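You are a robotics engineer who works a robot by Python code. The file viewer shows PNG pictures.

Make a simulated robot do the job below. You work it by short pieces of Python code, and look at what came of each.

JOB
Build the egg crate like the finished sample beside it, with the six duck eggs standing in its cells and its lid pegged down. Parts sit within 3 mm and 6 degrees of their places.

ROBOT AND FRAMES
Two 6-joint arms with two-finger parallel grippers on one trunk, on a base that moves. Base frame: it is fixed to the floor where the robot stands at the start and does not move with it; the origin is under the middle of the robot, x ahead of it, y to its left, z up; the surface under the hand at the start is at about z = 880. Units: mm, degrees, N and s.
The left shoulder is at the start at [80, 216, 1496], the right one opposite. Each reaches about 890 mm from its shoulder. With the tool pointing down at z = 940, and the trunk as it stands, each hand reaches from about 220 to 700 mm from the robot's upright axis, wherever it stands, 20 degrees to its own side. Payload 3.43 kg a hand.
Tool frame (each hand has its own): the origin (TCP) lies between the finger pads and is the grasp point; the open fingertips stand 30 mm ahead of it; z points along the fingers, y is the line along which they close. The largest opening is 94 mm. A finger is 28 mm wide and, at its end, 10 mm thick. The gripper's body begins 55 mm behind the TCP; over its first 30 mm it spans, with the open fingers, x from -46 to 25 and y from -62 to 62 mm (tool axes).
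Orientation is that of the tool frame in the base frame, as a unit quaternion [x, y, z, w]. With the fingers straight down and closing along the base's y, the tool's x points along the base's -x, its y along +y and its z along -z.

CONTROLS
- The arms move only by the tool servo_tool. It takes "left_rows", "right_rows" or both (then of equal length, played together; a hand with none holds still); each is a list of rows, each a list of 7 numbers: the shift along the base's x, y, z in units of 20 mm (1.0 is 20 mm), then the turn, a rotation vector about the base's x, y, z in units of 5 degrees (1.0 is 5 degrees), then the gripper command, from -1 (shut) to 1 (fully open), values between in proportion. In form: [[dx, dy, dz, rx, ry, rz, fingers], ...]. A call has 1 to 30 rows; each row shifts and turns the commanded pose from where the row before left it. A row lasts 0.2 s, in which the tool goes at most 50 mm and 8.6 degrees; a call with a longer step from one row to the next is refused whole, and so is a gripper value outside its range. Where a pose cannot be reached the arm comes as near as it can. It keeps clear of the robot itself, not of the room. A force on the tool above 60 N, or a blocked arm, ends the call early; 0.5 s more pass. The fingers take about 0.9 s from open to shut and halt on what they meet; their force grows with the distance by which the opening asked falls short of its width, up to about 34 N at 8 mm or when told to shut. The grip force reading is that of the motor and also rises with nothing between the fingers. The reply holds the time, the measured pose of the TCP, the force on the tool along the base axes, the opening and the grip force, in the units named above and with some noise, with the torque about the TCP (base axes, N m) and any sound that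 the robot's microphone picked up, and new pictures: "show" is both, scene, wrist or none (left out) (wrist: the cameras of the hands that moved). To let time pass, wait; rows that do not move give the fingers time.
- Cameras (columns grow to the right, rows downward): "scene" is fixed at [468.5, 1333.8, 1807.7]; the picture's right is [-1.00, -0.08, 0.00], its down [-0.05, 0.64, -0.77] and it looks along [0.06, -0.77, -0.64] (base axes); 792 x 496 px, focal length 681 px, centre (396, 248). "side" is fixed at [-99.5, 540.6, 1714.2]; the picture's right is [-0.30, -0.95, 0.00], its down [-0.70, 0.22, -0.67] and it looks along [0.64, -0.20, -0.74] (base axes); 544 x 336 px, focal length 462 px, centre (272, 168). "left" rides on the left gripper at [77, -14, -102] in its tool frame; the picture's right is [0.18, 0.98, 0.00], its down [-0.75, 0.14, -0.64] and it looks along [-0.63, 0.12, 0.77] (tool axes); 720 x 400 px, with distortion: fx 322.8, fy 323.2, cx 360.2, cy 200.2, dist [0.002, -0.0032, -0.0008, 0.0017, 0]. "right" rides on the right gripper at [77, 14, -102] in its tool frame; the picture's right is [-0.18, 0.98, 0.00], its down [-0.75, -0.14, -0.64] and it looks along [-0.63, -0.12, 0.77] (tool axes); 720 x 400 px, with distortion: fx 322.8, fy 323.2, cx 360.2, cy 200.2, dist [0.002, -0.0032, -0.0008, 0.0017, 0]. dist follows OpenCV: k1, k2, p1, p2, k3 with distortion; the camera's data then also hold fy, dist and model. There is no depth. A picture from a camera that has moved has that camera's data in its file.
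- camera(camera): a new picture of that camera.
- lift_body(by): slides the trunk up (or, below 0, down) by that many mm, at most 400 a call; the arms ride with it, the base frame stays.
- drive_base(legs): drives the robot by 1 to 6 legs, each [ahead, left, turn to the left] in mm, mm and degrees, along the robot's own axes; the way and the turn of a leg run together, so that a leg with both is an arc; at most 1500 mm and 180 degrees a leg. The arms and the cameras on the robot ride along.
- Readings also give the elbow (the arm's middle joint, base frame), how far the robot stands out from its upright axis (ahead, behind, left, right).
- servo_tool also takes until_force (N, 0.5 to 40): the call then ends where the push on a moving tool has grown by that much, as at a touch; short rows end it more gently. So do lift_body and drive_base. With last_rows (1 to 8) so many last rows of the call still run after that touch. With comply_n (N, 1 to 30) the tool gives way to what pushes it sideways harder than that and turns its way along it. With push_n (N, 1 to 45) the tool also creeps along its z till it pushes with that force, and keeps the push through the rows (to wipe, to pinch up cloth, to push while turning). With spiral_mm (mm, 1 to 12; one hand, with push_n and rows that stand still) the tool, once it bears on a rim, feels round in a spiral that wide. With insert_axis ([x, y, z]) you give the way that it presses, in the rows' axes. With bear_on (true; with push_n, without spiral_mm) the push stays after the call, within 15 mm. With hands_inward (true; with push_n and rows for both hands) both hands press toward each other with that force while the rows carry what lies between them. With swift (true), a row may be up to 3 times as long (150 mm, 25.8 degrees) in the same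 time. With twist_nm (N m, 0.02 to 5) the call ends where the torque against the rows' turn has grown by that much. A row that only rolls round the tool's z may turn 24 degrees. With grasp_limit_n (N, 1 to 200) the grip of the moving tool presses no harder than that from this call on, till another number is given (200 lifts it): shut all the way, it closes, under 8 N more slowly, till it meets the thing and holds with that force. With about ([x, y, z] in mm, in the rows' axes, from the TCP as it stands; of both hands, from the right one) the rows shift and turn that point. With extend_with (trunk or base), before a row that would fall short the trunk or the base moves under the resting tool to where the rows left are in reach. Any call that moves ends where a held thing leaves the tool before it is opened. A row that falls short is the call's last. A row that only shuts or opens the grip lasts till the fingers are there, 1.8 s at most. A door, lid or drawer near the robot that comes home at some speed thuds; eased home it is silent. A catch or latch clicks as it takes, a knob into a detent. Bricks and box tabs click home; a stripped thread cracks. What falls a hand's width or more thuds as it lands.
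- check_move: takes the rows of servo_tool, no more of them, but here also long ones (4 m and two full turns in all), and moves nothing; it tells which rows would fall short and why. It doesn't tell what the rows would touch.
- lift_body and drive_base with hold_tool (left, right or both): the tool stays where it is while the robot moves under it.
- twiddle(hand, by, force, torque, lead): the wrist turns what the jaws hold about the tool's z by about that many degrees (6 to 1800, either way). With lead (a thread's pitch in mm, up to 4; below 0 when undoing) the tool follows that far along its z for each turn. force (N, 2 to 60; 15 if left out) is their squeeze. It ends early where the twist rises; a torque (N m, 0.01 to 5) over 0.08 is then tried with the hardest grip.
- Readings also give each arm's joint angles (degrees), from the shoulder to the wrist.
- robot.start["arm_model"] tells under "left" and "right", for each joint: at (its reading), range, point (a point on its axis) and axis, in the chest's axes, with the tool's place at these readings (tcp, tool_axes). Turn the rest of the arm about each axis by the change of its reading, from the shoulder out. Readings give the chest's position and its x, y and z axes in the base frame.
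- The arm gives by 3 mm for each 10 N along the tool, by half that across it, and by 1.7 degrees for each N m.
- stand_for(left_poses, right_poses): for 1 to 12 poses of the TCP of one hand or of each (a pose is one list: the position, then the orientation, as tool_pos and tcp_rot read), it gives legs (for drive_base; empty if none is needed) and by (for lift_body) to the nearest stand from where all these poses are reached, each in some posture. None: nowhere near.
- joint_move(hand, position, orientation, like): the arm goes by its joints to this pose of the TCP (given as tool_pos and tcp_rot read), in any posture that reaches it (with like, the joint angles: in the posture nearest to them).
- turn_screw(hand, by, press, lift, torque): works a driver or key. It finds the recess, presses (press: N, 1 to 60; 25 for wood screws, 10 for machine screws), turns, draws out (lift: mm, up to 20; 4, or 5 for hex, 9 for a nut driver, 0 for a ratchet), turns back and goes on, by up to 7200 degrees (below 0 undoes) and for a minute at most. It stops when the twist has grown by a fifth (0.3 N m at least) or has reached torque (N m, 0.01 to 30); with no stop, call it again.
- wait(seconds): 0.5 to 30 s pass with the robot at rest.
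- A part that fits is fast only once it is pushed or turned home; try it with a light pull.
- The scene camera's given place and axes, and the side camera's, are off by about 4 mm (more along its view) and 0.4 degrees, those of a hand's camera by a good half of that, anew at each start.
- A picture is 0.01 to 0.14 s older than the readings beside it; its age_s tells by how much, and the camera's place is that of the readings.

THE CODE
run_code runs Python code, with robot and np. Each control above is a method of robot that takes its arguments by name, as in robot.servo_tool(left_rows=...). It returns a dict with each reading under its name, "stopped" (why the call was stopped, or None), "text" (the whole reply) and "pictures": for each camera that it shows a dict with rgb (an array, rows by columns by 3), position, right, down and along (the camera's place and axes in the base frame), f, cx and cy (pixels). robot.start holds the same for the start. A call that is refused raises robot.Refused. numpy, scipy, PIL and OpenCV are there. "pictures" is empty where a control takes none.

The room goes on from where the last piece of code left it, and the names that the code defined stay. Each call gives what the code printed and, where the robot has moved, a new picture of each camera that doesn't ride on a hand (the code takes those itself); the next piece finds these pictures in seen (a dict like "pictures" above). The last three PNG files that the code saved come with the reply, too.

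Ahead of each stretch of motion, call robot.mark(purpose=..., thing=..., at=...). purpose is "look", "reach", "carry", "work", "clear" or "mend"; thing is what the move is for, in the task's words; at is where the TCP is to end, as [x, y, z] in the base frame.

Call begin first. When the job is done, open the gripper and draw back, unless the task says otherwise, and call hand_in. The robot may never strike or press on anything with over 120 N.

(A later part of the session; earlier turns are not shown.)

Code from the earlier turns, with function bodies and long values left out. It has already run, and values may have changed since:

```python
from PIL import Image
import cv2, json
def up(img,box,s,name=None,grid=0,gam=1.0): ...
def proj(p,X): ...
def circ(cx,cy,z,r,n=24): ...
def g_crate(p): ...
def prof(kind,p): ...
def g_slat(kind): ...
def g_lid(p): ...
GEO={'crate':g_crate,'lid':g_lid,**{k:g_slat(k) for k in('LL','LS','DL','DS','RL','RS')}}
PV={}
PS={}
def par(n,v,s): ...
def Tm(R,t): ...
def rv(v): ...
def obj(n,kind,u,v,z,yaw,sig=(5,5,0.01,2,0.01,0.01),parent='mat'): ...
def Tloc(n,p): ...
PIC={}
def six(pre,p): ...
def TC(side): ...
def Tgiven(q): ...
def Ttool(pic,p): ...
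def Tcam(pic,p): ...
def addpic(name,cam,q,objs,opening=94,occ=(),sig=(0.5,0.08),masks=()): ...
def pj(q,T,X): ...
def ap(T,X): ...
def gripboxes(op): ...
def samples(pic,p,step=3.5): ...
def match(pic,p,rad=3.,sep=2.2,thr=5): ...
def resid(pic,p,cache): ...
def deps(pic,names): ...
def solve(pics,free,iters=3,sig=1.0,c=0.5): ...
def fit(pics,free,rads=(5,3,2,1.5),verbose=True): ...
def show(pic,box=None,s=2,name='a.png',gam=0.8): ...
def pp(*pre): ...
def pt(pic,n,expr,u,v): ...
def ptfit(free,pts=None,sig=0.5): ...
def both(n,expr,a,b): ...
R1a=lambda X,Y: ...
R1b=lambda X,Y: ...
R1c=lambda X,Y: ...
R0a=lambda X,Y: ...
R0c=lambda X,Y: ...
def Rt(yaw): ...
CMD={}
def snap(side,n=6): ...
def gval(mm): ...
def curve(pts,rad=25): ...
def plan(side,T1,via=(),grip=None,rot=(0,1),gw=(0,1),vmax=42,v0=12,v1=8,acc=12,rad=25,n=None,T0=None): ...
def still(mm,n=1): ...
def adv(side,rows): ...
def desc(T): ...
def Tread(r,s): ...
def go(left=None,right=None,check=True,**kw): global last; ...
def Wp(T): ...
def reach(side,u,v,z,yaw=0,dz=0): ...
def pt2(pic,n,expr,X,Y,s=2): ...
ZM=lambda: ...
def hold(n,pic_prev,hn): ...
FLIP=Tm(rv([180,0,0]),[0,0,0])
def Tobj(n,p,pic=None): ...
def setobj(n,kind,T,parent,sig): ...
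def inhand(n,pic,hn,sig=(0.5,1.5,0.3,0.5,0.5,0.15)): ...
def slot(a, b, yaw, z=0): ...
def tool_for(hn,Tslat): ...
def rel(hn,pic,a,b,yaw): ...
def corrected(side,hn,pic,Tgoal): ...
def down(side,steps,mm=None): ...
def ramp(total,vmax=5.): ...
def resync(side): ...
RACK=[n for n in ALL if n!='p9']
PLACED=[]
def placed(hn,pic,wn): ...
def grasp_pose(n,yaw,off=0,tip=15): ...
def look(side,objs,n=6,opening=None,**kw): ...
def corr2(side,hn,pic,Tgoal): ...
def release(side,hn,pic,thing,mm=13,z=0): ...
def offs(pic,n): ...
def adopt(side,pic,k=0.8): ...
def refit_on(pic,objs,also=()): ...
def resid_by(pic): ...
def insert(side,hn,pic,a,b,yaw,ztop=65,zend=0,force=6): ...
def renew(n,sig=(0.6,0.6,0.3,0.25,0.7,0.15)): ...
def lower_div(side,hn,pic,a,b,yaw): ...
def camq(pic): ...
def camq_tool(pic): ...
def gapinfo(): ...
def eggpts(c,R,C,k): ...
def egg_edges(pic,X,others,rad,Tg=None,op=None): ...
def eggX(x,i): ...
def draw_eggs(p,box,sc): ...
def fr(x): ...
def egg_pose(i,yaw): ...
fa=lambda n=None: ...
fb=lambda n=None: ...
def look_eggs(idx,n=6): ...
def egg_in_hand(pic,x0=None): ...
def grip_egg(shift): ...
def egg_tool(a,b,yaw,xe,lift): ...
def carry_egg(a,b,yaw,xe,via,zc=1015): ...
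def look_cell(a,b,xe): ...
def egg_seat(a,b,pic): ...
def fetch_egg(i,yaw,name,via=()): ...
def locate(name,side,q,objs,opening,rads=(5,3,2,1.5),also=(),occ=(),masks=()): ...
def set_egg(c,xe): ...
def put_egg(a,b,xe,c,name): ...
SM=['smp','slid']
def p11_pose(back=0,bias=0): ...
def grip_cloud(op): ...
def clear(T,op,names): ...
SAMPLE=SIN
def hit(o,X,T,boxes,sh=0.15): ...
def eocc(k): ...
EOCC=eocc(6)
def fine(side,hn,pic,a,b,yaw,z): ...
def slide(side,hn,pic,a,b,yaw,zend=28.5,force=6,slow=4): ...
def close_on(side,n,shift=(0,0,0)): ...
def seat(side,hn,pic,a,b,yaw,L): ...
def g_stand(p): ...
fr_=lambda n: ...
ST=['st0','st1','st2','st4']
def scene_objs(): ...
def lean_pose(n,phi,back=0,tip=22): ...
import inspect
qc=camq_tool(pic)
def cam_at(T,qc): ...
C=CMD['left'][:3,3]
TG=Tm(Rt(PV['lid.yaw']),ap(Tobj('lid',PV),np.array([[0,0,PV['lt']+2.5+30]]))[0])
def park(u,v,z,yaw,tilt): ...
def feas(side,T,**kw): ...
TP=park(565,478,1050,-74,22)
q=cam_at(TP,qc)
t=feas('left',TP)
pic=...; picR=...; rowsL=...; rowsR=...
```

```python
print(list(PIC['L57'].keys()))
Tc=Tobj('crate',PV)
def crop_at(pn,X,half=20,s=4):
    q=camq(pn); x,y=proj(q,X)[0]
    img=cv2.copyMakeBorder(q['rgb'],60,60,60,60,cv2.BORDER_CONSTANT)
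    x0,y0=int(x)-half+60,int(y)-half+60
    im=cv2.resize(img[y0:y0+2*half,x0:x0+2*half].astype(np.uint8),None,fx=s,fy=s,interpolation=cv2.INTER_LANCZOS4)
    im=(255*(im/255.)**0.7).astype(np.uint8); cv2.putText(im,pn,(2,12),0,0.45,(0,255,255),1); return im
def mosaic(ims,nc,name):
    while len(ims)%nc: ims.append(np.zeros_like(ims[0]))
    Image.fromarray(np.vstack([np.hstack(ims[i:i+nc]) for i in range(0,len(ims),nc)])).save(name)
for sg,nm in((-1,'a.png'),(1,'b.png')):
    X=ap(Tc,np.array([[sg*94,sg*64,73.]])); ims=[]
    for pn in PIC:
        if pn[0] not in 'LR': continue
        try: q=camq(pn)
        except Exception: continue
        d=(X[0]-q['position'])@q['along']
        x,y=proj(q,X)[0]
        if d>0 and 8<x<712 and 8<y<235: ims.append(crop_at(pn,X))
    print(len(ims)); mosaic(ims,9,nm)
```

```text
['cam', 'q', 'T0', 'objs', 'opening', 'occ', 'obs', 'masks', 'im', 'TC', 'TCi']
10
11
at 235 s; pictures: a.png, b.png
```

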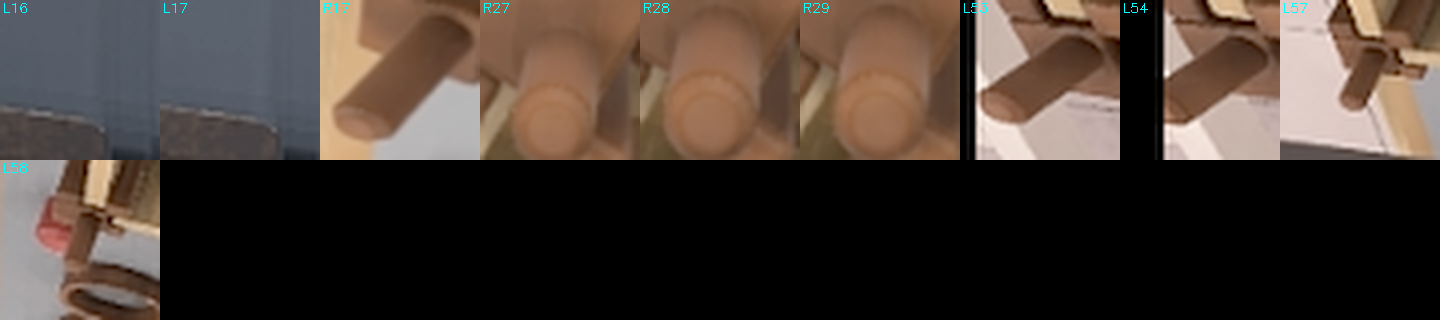

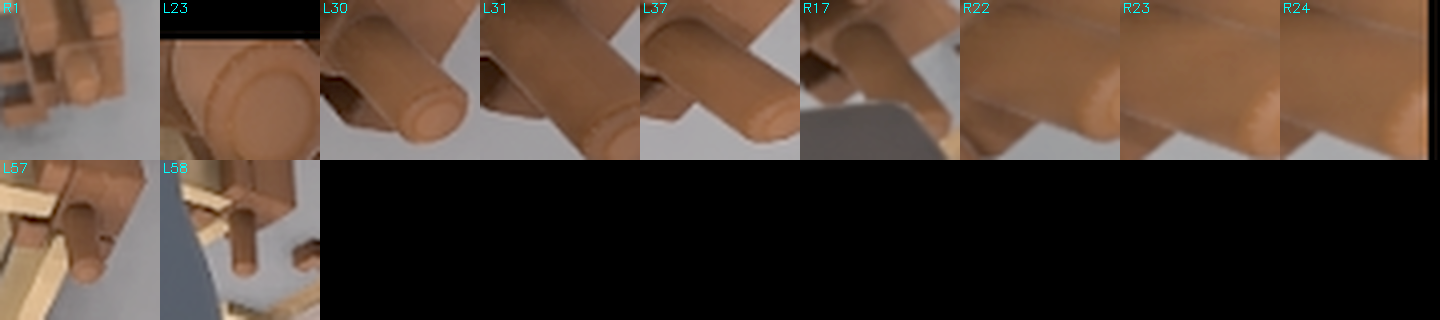

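```python
from scipy.spatial import ConvexHull
from scipy.optimize import least_squares
from scipy.ndimage import map_coordinates
def rev_hull(q,T,prof,n=72):
    th=np.linspace(0,2*np.pi,n,endpoint=False)
    P=np.vstack([np.c_[r*np.cos(th),r*np.sin(th),np.full(n,z)] for r,z in prof])
    x=proj(q,ap(T,P)); h=ConvexHull(x); return x[h.vertices],P[h.vertices],h.equations
def rev_samples(q,T,prof,step=1.0):
    x,P,eq=rev_hull(q,T,prof); x=np.vstack([x,x[:1]]); P=np.vstack([P,P[:1]])
    L=np.r_[0,np.cumsum(np.linalg.norm(np.diff(x,axis=0),axis=1))]; s=np.arange(0,L[-1],step)
    X=np.c_[np.interp(s,L,x[:,0]),np.interp(s,L,x[:,1])]; Z=np.interp(s,L,P[:,2])
    t=np.roll(X,-1,0)-np.roll(X,1,0); t/=np.linalg.norm(t,axis=1)[:,None]; N=np.c_[t[:,1],-t[:,0]]
    if np.mean(np.sum(N*(X-X.mean(0)),1))<0: N=-N
    return X,N,Z
def rev_edges(q,T,prof,rad,zmin=-99,feat=None,thr=6,keep=None):
    X,N,Z=rev_samples(q,T,prof); img=q['rgb'].astype(float)
    if feat is not None: img=feat(img)[...,None]
    s=np.arange(-rad-1,rad+1.01,0.25); out=[]
    for x,nn,z in zip(X,N,Z):
        if z<zmin or not(3<x[0]<img.shape[1]-4 and 3<x[1]<img.shape[0]-4): continue
        if keep is not None and not keep(x): continue
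        p=x[None]+s[:,None]*nn[None]
        v=np.stack([map_coordinates(img[...,c],[p[:,1],p[:,0]],order=1,mode='nearest') for c in range(img.shape[2])],1)
        g=np.linalg.norm(v[8:]-v[:-8],axis=1) if feat is None else (v[:-8]-v[8:])[:,0]
        i=int(np.argmax(g))
        if g[i]<thr or i==0 or i==len(g)-1: continue
        w=np.clip(g-0.6*g[i],0,None); j0=i;j1=i
        while j0>0 and w[j0-1]>0: j0-=1
        while j1<len(g)-1 and w[j1+1]>0: j1+=1
        o=np.sum(w[j0:j1+1]*s[4:-4][j0:j1+1])/np.sum(w[j0:j1+1]); out.append(x+o*nn)
    return np.array(out).reshape(-1,2)
def rev_res(q,T,prof,E):
    eq=rev_hull(q,T,prof)[2]; return (E@eq[:,:2].T+eq[:,2]).max(1)
def rev_fit(qs,model,x0,sig,rads=(3,2,1.5),**kw):
    """model(x,i)->(T,prof) for the i-th camera"""
    x0=np.array(x0,float); sig=np.array(sig,float); x=x0.copy()
    for rad in rads:
        Es=[rev_edges(q,*model(x,i),rad,keep=q.get('keep'),**kw) for i,q in enumerate(qs)]
        f=lambda y:np.concatenate([rev_res(q,*model(y,i),E)/0.5 for i,(q,E) in enumerate(zip(qs,Es)) if len(E)]+[(y-x0)/sig])
        so=least_squares(f,x,loss='soft_l1',x_scale=sig,diff_step=None); x=so.x
    sd=np.sqrt(np.diag(np.linalg.inv(so.jac.T@so.jac)))
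    print('x',np.round(x,2),'sd',np.round(sd,2),[(len(E),round(float(np.median(np.abs(rev_res(q,*model(x,i),E)))),2)) for i,(q,E) in enumerate(zip(qs,Es)) if len(E)])
    return x,Es
def rev_show(q,T,prof,E=None,half=25,s=6,label=''):
    x,_,_=rev_hull(q,T,prof); c=x.mean(0); img=cv2.copyMakeBorder(q['rgb'].astype(np.uint8),90,90,90,90,cv2.BORDER_CONSTANT)
    x0,y0=int(c[0])-half,int(c[1])-half
    im=cv2.resize(img[y0+90:y0+90+2*half,x0+90:x0+90+2*half],None,fx=s,fy=s,interpolation=cv2.INTER_LANCZOS4); im=np.ascontiguousarray((255*(im/255.)**0.7).astype(np.uint8))
    X,_,_=rev_samples(q,T,prof,step=8/s)
    for p in X: cv2.circle(im,(int((p[0]-x0+0.5)*s),int((p[1]-y0+0.5)*s)),1,(0,255,0),-1)
    cv2.putText(im,label,(2,12),0,0.45,(0,255,255),1); return im
def pinmodel(x,i): return Tc@Tm(np.eye(3),[x[0],x[1],PV['H']]),[(x[2],0),(x[2],x[3]-x[4]),(x[2]-x[4],x[3])]
ims=[];PIN={}
for sg,ps in((-1,['R17','L53','L54','L57']),(1,['L30','L31','L37','L57','L58'])):
    qs=[camq(p) for p in ps]
    x,Es=rev_fit(qs,pinmodel,[sg*94,sg*64,3,16,1],[2,2,0.5,2,0.3],zmin=5,thr=15); PIN[sg]=x
    ims+=[rev_show(q,*pinmodel(x,0),label=p,half=28,s=5) for q,p in zip(qs,ps)]
mosaic(ims,5,'a.png')
print(PV['lha'],PV['lhb'],PV['lhr'])
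```

```text
x [-94.26 -63.77   2.89  15.37   1.06] sd [0.04 0.06 0.02 0.19 0.22] [(61, 0.05), (37, 0.06), (25, 0.07), (28, 0.18)]
x [93.62 64.78  3.   16.08  1.12] sd [0.12 0.05 0.02 0.21 0.22] [(19, 0.56), (68, 0.44), (66, 0.22), (27, 0.46), (29, 0.67)]
94.0425404375987 63.958437500044134 3.5959742932848204
at 235 s; pictures: a.png
```

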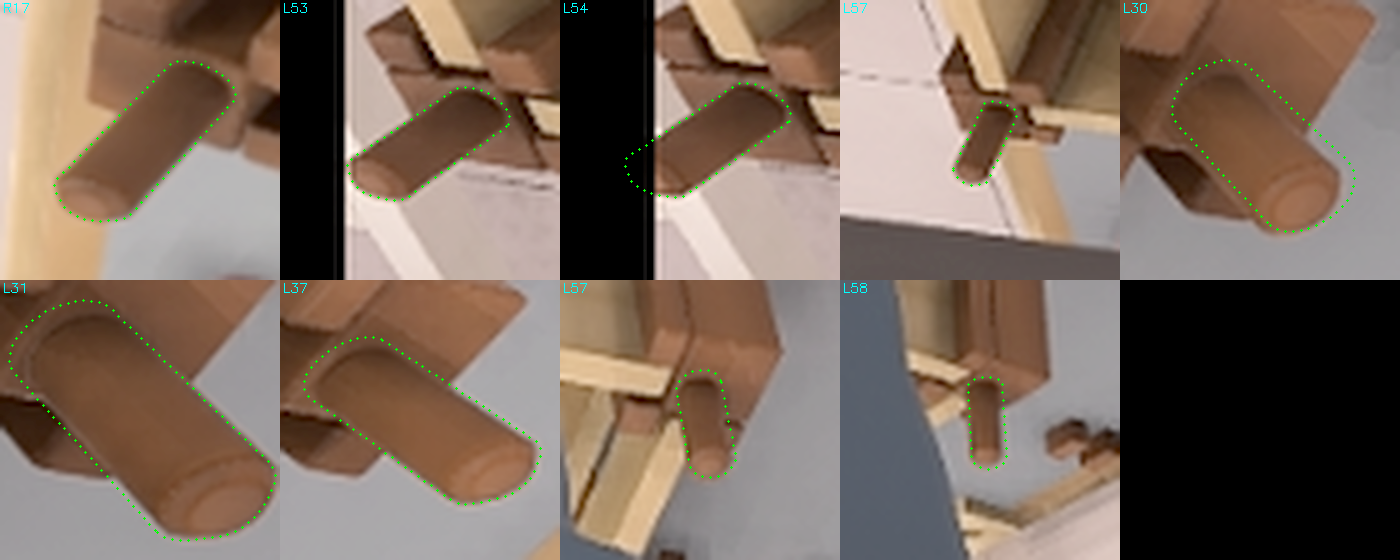

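```python
for p in['L30','L31','L37']:
    print(p,PIC[p]['objs'])
    refit_on(p,[o for o in PIC[p]['objs'] if o=='crate' or o in PLACED or o in ST])
Tc=Tobj('crate',PV)
for ps in(['L30','L31','L37','L57','L58'],['L57','L58']):
    qs=[camq(p) for p in ps]
    x,Es=rev_fit(qs,pinmodel,[94,64,2.9,15.4,1],[1,1,0.1,0.3,0.1],zmin=5,thr=15)
red=lambda im:(im[...,0]-1.35*im[...,1]-0.25*im[...,2])/(im.sum(-1)+30)*300
print(SM,desc(Tobj('smp',PV)),desc(Tobj('slid',PV)))
Ts=Tobj('slid',PV)
ims=[]
for X in[[549,86,897],[490,86,897],ap(Ts,np.array([[94,64,14]]))[0],ap(Ts,np.array([[-94,-64,14]]))[0]]:
    X=np.array([X],float)
    for pn in PIC:
        if pn[0] not in 'LR': continue
        q=camq(pn); d=(X[0]-q['position'])@q['along']; x,y=proj(q,X)[0]
        if d>0 and 8<x<712 and 8<y<250: ims.append(crop_at(pn,X,half=36,s=2))
    while len(ims)%10: ims.append(np.zeros_like(ims[0]))
mosaic(ims,10,'a.png')
```

```text
L30 ['crate', 'w9', 'w4', 'w3b', 'w10b', 'w6b', 'h2']
L30 476 med|r| 0.28; 
L31 ['crate', 'w9', 'w4', 'w3b', 'w10b', 'w6b', 'h2']
L31 378 med|r| 0.30; 
L37 ['crate', 'w9', 'w4b', 'w3b', 'w10b', 'w6bb', 'w2', 'h7']
L37 542 med|r| 0.28; 
x [93.64 64.04  2.95 15.38  1.03] sd [0.08 0.04 0.01 0.11 0.09] [(52, 0.16), (78, 0.14), (64, 0.06), (25, 0.15), (27, 0.12)]
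x [93.66 63.82  2.9  15.31  1.  ] sd [0.17 0.24 0.06 0.24 0.1 ] [(28, 0.17), (27, 0.14)]
['smp', 'slid', 'sa', 'sb', 'sc', 'sd', 'se', 'sf', 'sg'] [743.2  -56.83 900.63 -90.18   0.57 180.  ] [743.32 -57.19 965.45 -90.24   0.77 180.  ]
at 235 s; pictures: a.png
```

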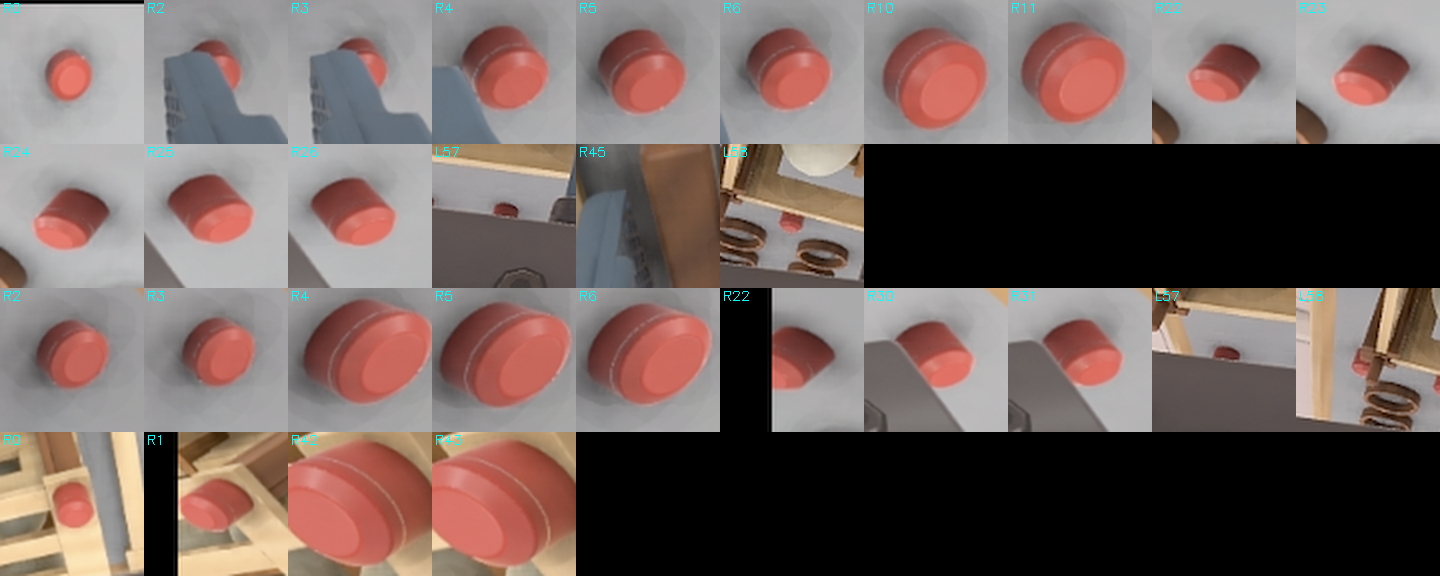

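```python
def capprof(r,h,c=2.3,cz=2.3): return [(r,0),(r,h-cz),(r-c,h)]
# sample cap, in the sample lid's frame: x,y,z0,r,ztop,c,cz
def smodel(x,i): return Ts@Tm(np.eye(3),[x[0],x[1],PV['lt']]),capprof(x[2],x[3],x[4],x[5])
ps=['R43','R42','R1','R0']; qs=[camq(p) for p in ps]
xs,Es=rev_fit(qs,smodel,[94,64,9,15,2.3,2.3],[2,2,1,3,0.5,0.5],rads=(6,4,3,2),feat=red,thr=4)
ims=[rev_show(q,*smodel(xs,0),label=p,half=48,s=3) for q,p in zip(qs,ps)]
zv=PV['zmat']+1.2
def lmodel(x,i): return Tm(np.eye(3),[x[0],x[1],x[4]]),capprof(x[2],x[3]-x[4],xs[4],xs[5])
CAP={}
for k,c,ps in(('c1',[549,86],['R0','R5','R6','R10','R11','R22','R24','R25']),('c2',[490,86],['R2','R3','R4','R5','R6','R31'])):
    qs=[camq(p) for p in ps]
    x,Es=rev_fit(qs,lmodel,[c[0],c[1],xs[2],904,zv],[3,3,0.5,3,1],rads=(8,5,3,2),feat=red,thr=4); CAP[k]=x
    ims+=[rev_show(q,*lmodel(x,0),label=p,half=48,s=3) for q,p in zip(qs,ps)][:6]
mosaic(ims,5,'a.png')
```

```text
x [93.74 64.27  8.69 16.81  2.37  2.86] sd [0.03 0.01 0.02 0.2  0.2  0.2 ] [(221, 0.18), (221, 0.18), (85, 0.37), (70, 0.33)]
x [549.53  84.67   8.83 905.03 888.85] sd [0.03 0.02 0.02 0.07 0.08] [(75, 0.82), (120, 0.58), (123, 0.28), (150, 0.25), (59, 0.75), (67, 1.11), (50, 1.2), (54, 1.28)]
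x [488.78  86.07   8.98 903.19 886.82] sd [0.03 0.08 0.02 0.11 0.12] [(107, 0.77), (77, 1.23), (111, 1.28), (167, 0.66), (166, 0.18), (86, 0.33)]
at 235 s; pictures: a.png
```

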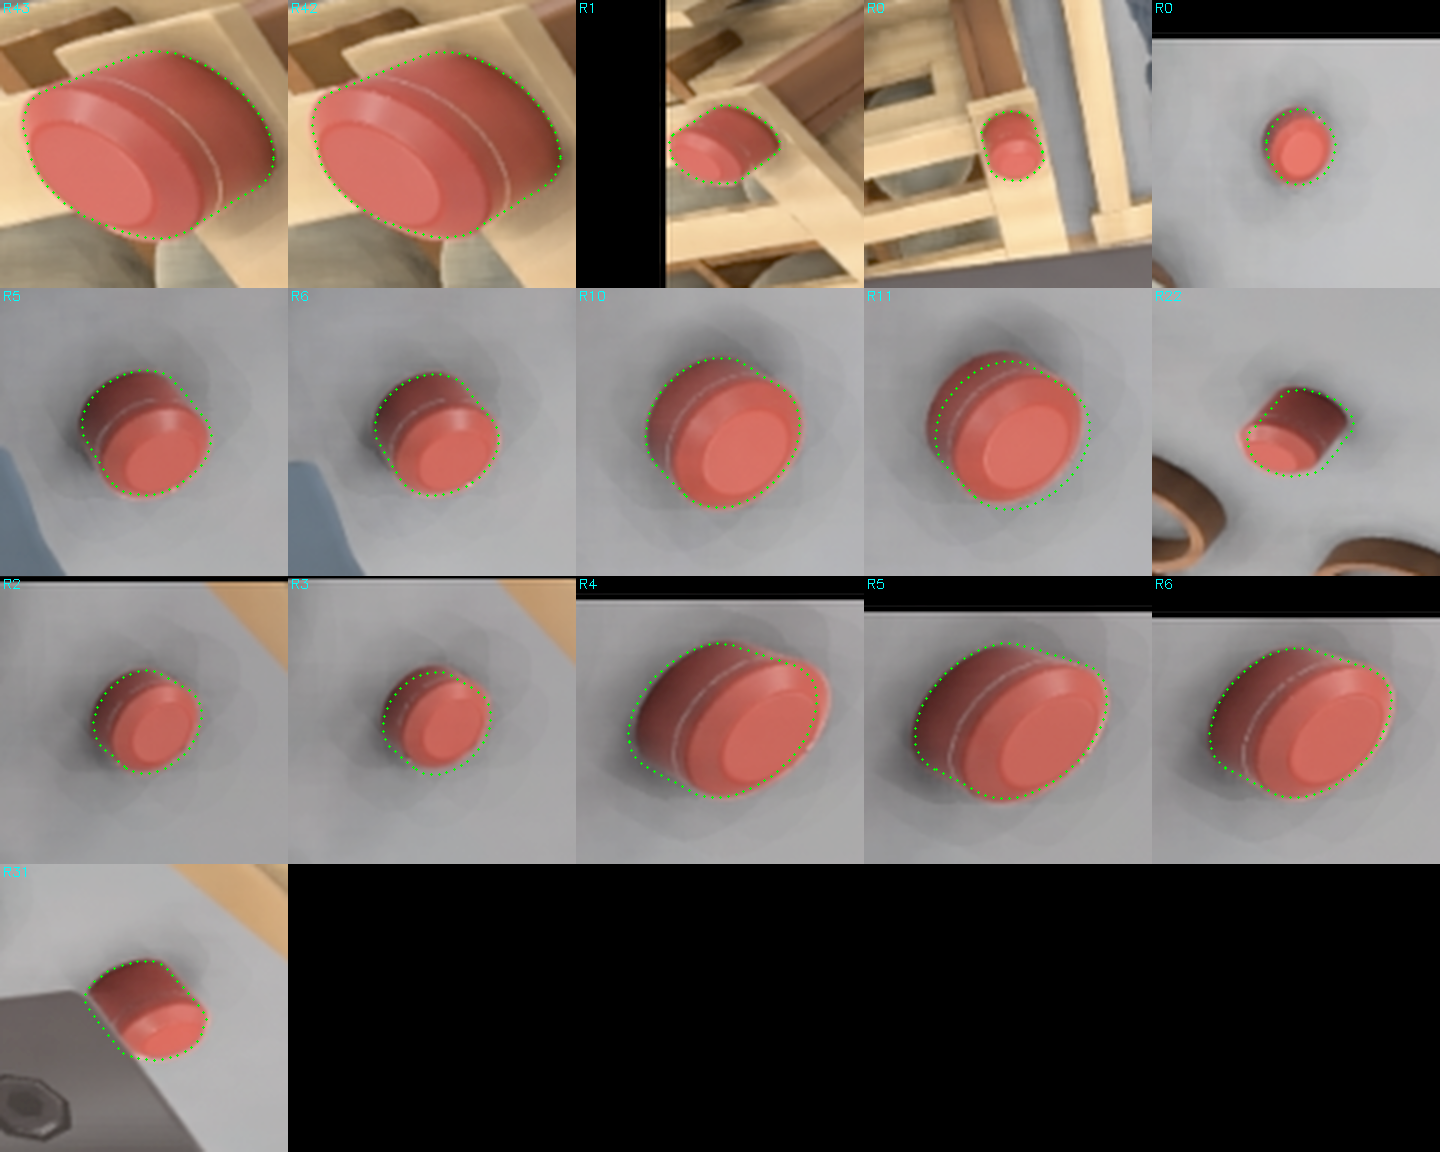

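```python
robot.mark(purpose='reach',thing='lid',at=Wp(CMD['right']))
Tin0=np.linalg.inv(Ttool(picR,PV)@FLIP)@Tobj('lid',PV)
r=go(right=still(0),check=False)
picR=look('right',scene_objs()+SM,occ=EOCC,opening=13); resid_by(picR)
inhand('lid',picR,'hlid',sig=(0.5,0.5,0.4,0.3,0.4,0.3)); pp('hlid')
RACK.remove('lid')
PIC[picR]['objs']=[o for o in PIC[picR]['objs'] if o!='lid']+['hlid']
fit([picR],lambda m:m.split('.')[0] in(picR,'hlid'),rads=(3,2,1.5)); pp('hlid'); resid_by(picR)
print(desc(Ttool(picR,PV)))
show(picR,None,2,'b.png')
```

```text
t 236.4 stopped: None ["right joints allow a turn about the tool's z of: [160.0, -180.0]"]
right cmd [733.94 141.03 927.57  -0.18   0.     0.  ] cam [734.4  141.97 928.53  -0.15   0.49   0.04] read [733.78 141.86 929.7    0.02   0.47   0.08] F [ 0.69 -0.1   1.  ] M [-0.01  0.12 -0.04] open 13.0 grip 34.1 chest z 1494.6
R46 949 med 0.28 tool [733.72 141.15 928.86   0.04   0.46  -0.  ]
{'crate': (46, 1.08), 'lid': (512, 0.24), 'smp': (173, 0.46), 'slid': (80, 0.21), 'se': (60, 0.27), 'sf': (50, 0.23), 'sg': (28, 0.13)}
hlid u=-0.22(0.00) v=0.45(0.00) z=-40.18(0.00) yaw=179.79(0.00) rx=-0.46(0.00) ry=-0.00(0.00)
R46 971 med|r| 0.17; 
hlid u=-0.19(0.30) v=0.38(0.03) z=-40.44(0.07) yaw=179.96(0.04) rx=-0.50(0.09) ry=-0.04(0.10)
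{'crate': (66, 0.49), 'smp': (172, 0.51), 'slid': (81, 0.2), 'se': (61, 0.19), 'sf': (51, 0.15), 'sg': (27, 0.36), 'hlid': (513, 0.12)}
[733.54 141.5  929.14   0.08   0.51  -0.07]
at 236 s; pictures: scene, side, b.png
```

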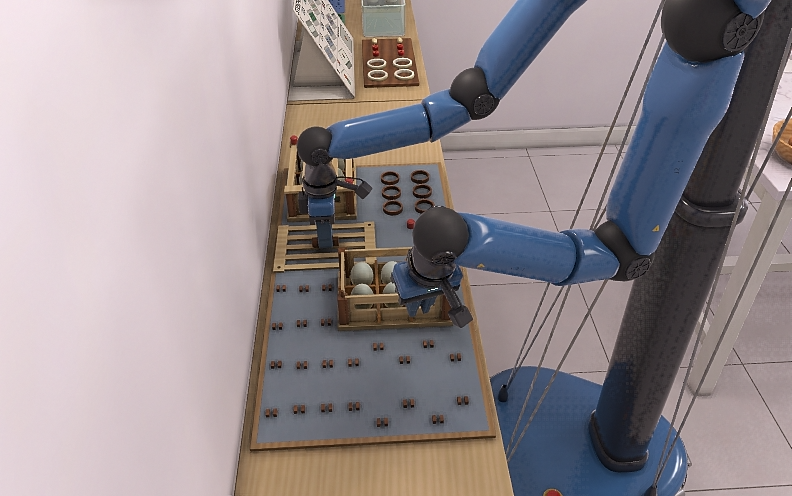

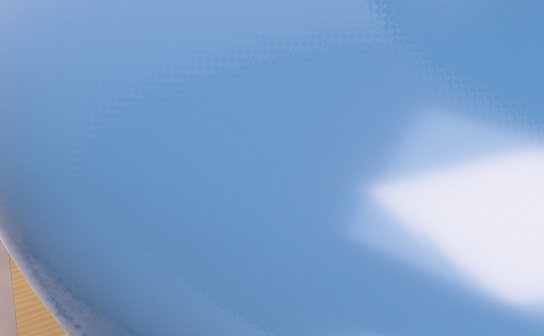

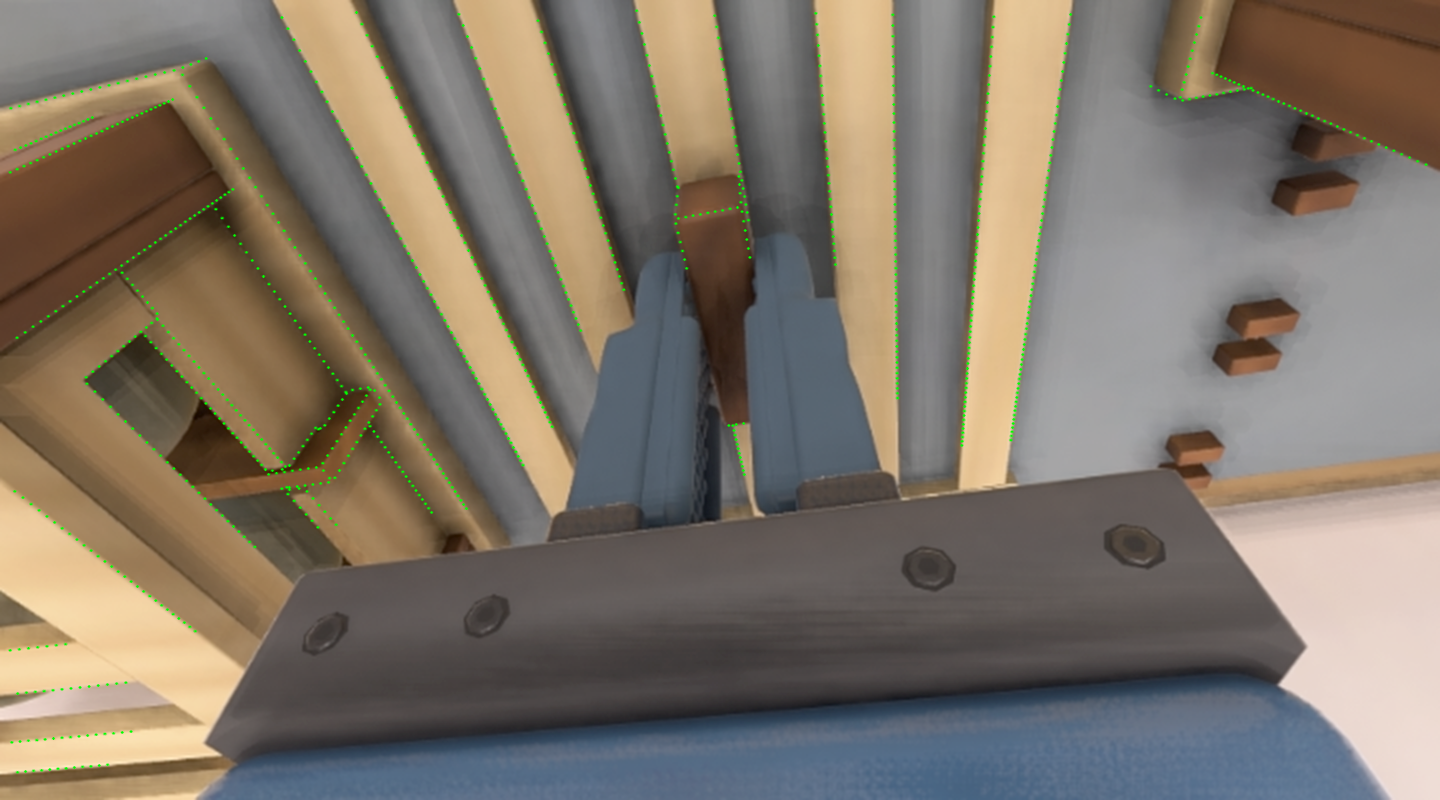

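```python
hn='hlid'
T=tool_for(hn,slot(0,0,0,85)); print(desc(T))
T=Tm(Rt(PV['crate.yaw']),T[:3,3]); C=CMD['right'][:3,3]; t=T[:3,3]
via=[[C[0],C[1],1037],[t[0]+6,t[1]-8,1037]]
rows=plan('right',T,via=via,rad=22,v0=8,v1=4,vmax=38); print(len(rows)); print(robot.check_move(right_rows=rows)['text'])
robot.mark(purpose='carry',thing='lid',at=Wp(T))
r=go(right=rows,check=False)
picR=look('right',scene_objs()+[hn],occ=EOCC,opening=13,also=(hn,)); pp(hn); resid_by(picR)
print(rel(hn,picR,0,0,0))
pic=look('left',scene_objs(),occ=EOCC+[(Tobj(hn,PV,picR),GEO['lid'](PV)[1])]); resid_by(pic)
show(pic,None,2,'a.png'); show(picR,None,2,'b.png')
```

```text
[ 600.01  310.25 1026.08   -0.31    0.5     0.04]
12
every row is in reach
t 239.1 stopped: None ["right joints allow a turn about the tool's z of: [130.0, -200.0]"]
right cmd [ 600.01  310.25 1026.08   -0.36   -0.      0.  ] cam [ 599.14  313.55 1026.73   -0.09    0.5     0.11] read [ 598.29  310.15 1027.4    -0.09    0.47    0.08] F [ 0.04  0.3  -0.7 ] M [-0.   -0.03  0.01] open 13.0 grip 33.4 chest z 1494.6
R47 1020 med 0.23 tool [ 599.04  311.05 1027.22   -0.21    0.47    0.01]
hlid u=-0.25(0.25) v=0.35(0.04) z=-40.35(0.07) yaw=180.03(0.04) rx=-0.43(0.10) ry=-0.00(0.10)
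{'crate': (18, 0.41), 'w9b': (86, 0.32), 'w4bb': (74, 0.42), 'w2b': (15, 0.3), 'w7b': (51, 0.14), 'w5': (155, 0.27), 'w12': (58, 0.27), 'w1': (3, 0.1), 'st2': (34, 0.32), 'st4': (29, 0.21), 'hlid': (497, 0.19)}
[-0.89  0.81 86.23  0.04  0.    0.18]
L59 310 med 0.19 tool [ 567.87  476.89 1049.63  -74.19  -20.96   -5.59]
{'crate': (152, 0.16), 'w4bb': (46, 0.28), 'w3bb': (2, 0.27), 'w6bbb': (9, 0.28), 'w2b': (4, 0.26), 'w7b': (15, 0.23), 'w11': (4, 0.1), 'w5': (1, 1.47), 'w12': (47, 0.19), 'st4': (30, 0.25)}
at 239 s; pictures: scene, side, a.png, b.png
```

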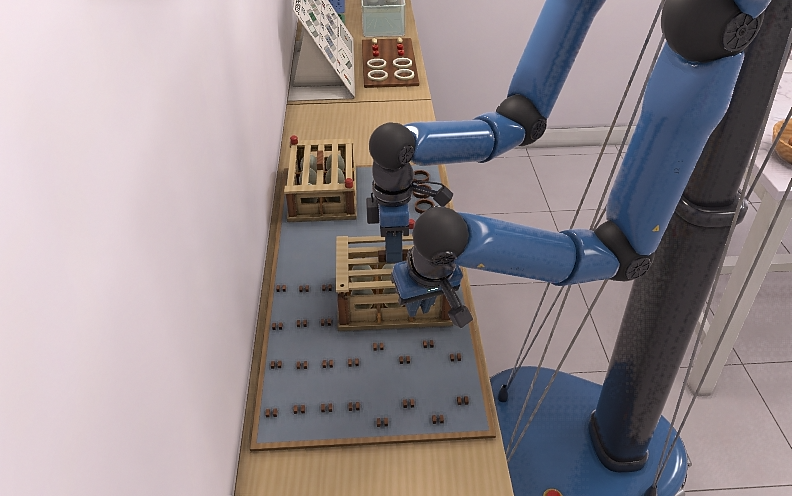

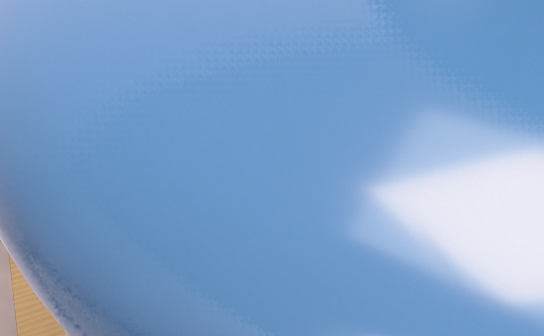

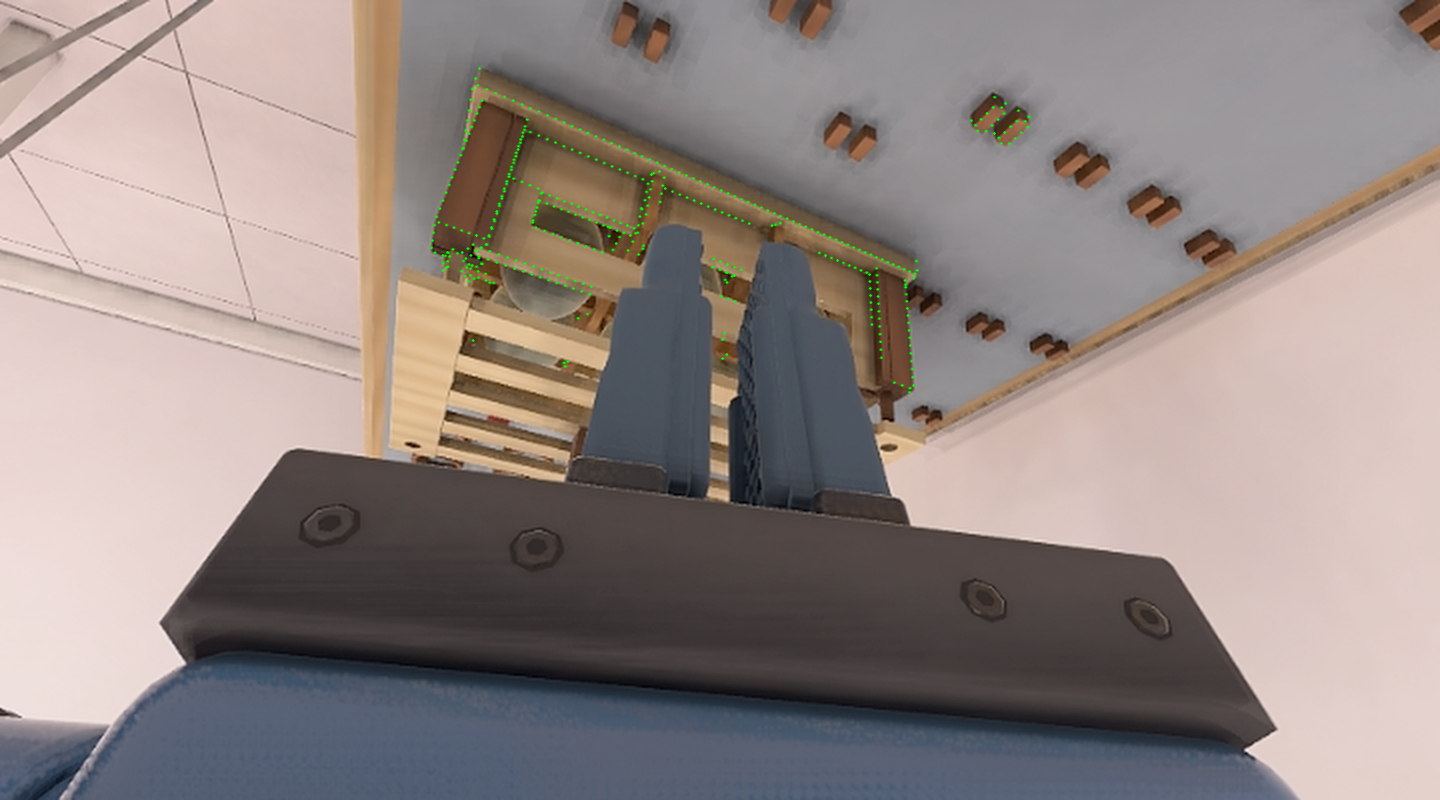

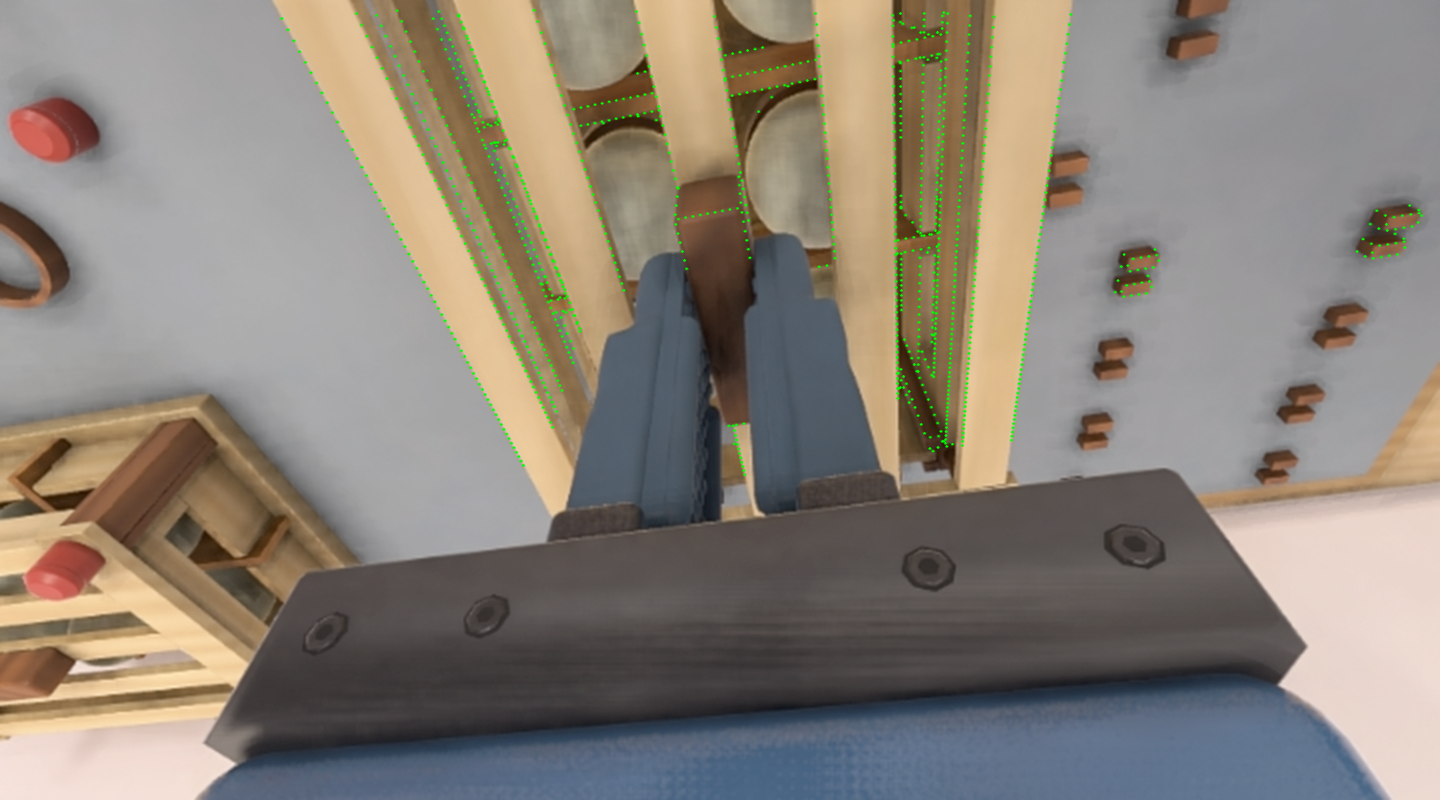

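```python
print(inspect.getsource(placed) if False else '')
def lid_from_left(pic,picR,nm='olid'):
    e=rel('hlid',picR,0,0,0)
    obj(nm,'lid',e[0],e[1],e[2],e[5],sig=(1.5,1.5,0.6,0.5,0.3,0.3),parent='crate')
    print({k:PS[k] for k in PS if k.startswith(nm+'.')})
    PIC[pic]['objs']=scene_objs()+[nm]; PIC[pic]['occ']=[SAMPLE]+EOCC
    fit([pic],lambda m:m.split('.')[0] in(pic,nm),rads=(3,2,1.5)); pp(nm); resid_by(pic)
lid_from_left(pic,picR)
show(pic,(180,110,480,240),4,'a.png')
```

```text
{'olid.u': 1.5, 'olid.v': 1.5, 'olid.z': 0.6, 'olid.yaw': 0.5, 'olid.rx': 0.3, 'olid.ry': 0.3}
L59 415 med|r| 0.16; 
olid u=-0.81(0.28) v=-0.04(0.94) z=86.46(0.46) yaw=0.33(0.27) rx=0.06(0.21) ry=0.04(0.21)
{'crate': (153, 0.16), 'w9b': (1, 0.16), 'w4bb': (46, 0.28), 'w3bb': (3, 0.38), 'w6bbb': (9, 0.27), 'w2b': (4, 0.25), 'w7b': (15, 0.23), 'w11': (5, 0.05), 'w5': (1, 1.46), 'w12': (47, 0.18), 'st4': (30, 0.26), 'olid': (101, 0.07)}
at 239 s; pictures: a.png
```

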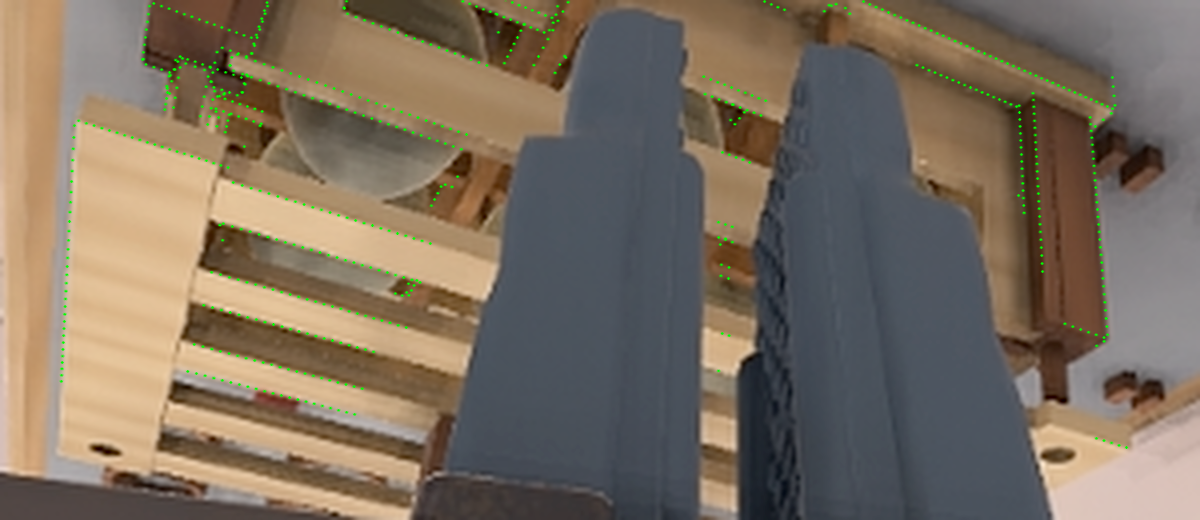

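```python
robot.mark(purpose='carry',thing='lid',at=Wp(tool_for(hn,slot(0,0,0,65))))
T=corr2('right',hn,picR,slot(-0.2,0.1,0,82)); go(right=plan('right',T,n=2),check=False)
picR=look('right',scene_objs()+[hn],occ=EOCC,opening=13); e=rel(hn,picR,-0.2,0.1,0); print(e)
def holeerr(e):
    y=np.radians(e[5]); return [np.array([e[0]-y*s*64,e[1]+y*s*94]) for s in(-1,1)]
print(holeerr(e))
if max(np.linalg.norm(h) for h in holeerr(e))<0.75:
    rows=down('right',[1.5]*4+ramp(e[2]-6-64.8-3.0,3.)+[1.5,1.0,0.7,0.5])
    r=go(right=rows,until_force=5)
    if r['stopped']: resync('right')
    picR=look('right',scene_objs()+[hn],occ=EOCC,opening=13,also=(hn,)); pp(hn); print(rel(hn,picR,0,0,0))
pic=look('left',scene_objs(),occ=EOCC+[(Tobj(hn,PV,picR),GEO['lid'](PV)[1])]); lid_from_left(pic,picR)
up(PIC[pic]['q']['rgb'],(180,110,480,240),4,'a.png',gam=0.8); show(picR,None,2,'b.png')
```

```text
t 239.8 stopped: None ["right joints allow a turn about the tool's z of: [130.0, -200.0]"]
right cmd [ 600.7   309.54 1021.84   -0.54   -0.      0.  ] cam [ 602.11  311.26 1022.69   -0.67    0.57    0.05] read [ 601.51  310.81 1023.2    -0.55    0.46   -0.03] F [ 0.21  0.78 -1.4 ] M [-0.01  0.03 -0.03] open 13.0 grip 33.7 chest z 1494.6
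R48 995 med 0.21 tool [ 600.13  310.17 1022.97   -0.75    0.57    0.03]
[ 0.38 -0.1  81.99  0.14  0.04 -0.36]
[array([-0.01,  0.48]), array([ 0.78, -0.68])]
L60 312 med 0.19 tool [ 567.89  477.14 1049.67  -74.18  -21.     -5.57]
{'olid.u': 1.5, 'olid.v': 1.5, 'olid.z': 0.6, 'olid.yaw': 0.5, 'olid.rx': 0.3, 'olid.ry': 0.3}
L60 421 med|r| 0.14; 
olid u=-0.03(0.25) v=-0.91(0.89) z=82.20(0.45) yaw=-0.23(0.24) rx=0.11(0.20) ry=0.09(0.19)
{'crate': (154, 0.17), 'w9b': (1, 0.14), 'w4bb': (41, 0.22), 'w6bbb': (11, 0.3), 'w2b': (4, 0.33), 'w7b': (15, 0.27), 'w11': (3, 0.08), 'w5': (11, 0.09), 'w12': (47, 0.14), 'st4': (30, 0.31), 'olid': (104, 0.09)}
at 240 s; pictures: scene, side, a.png, b.png
```

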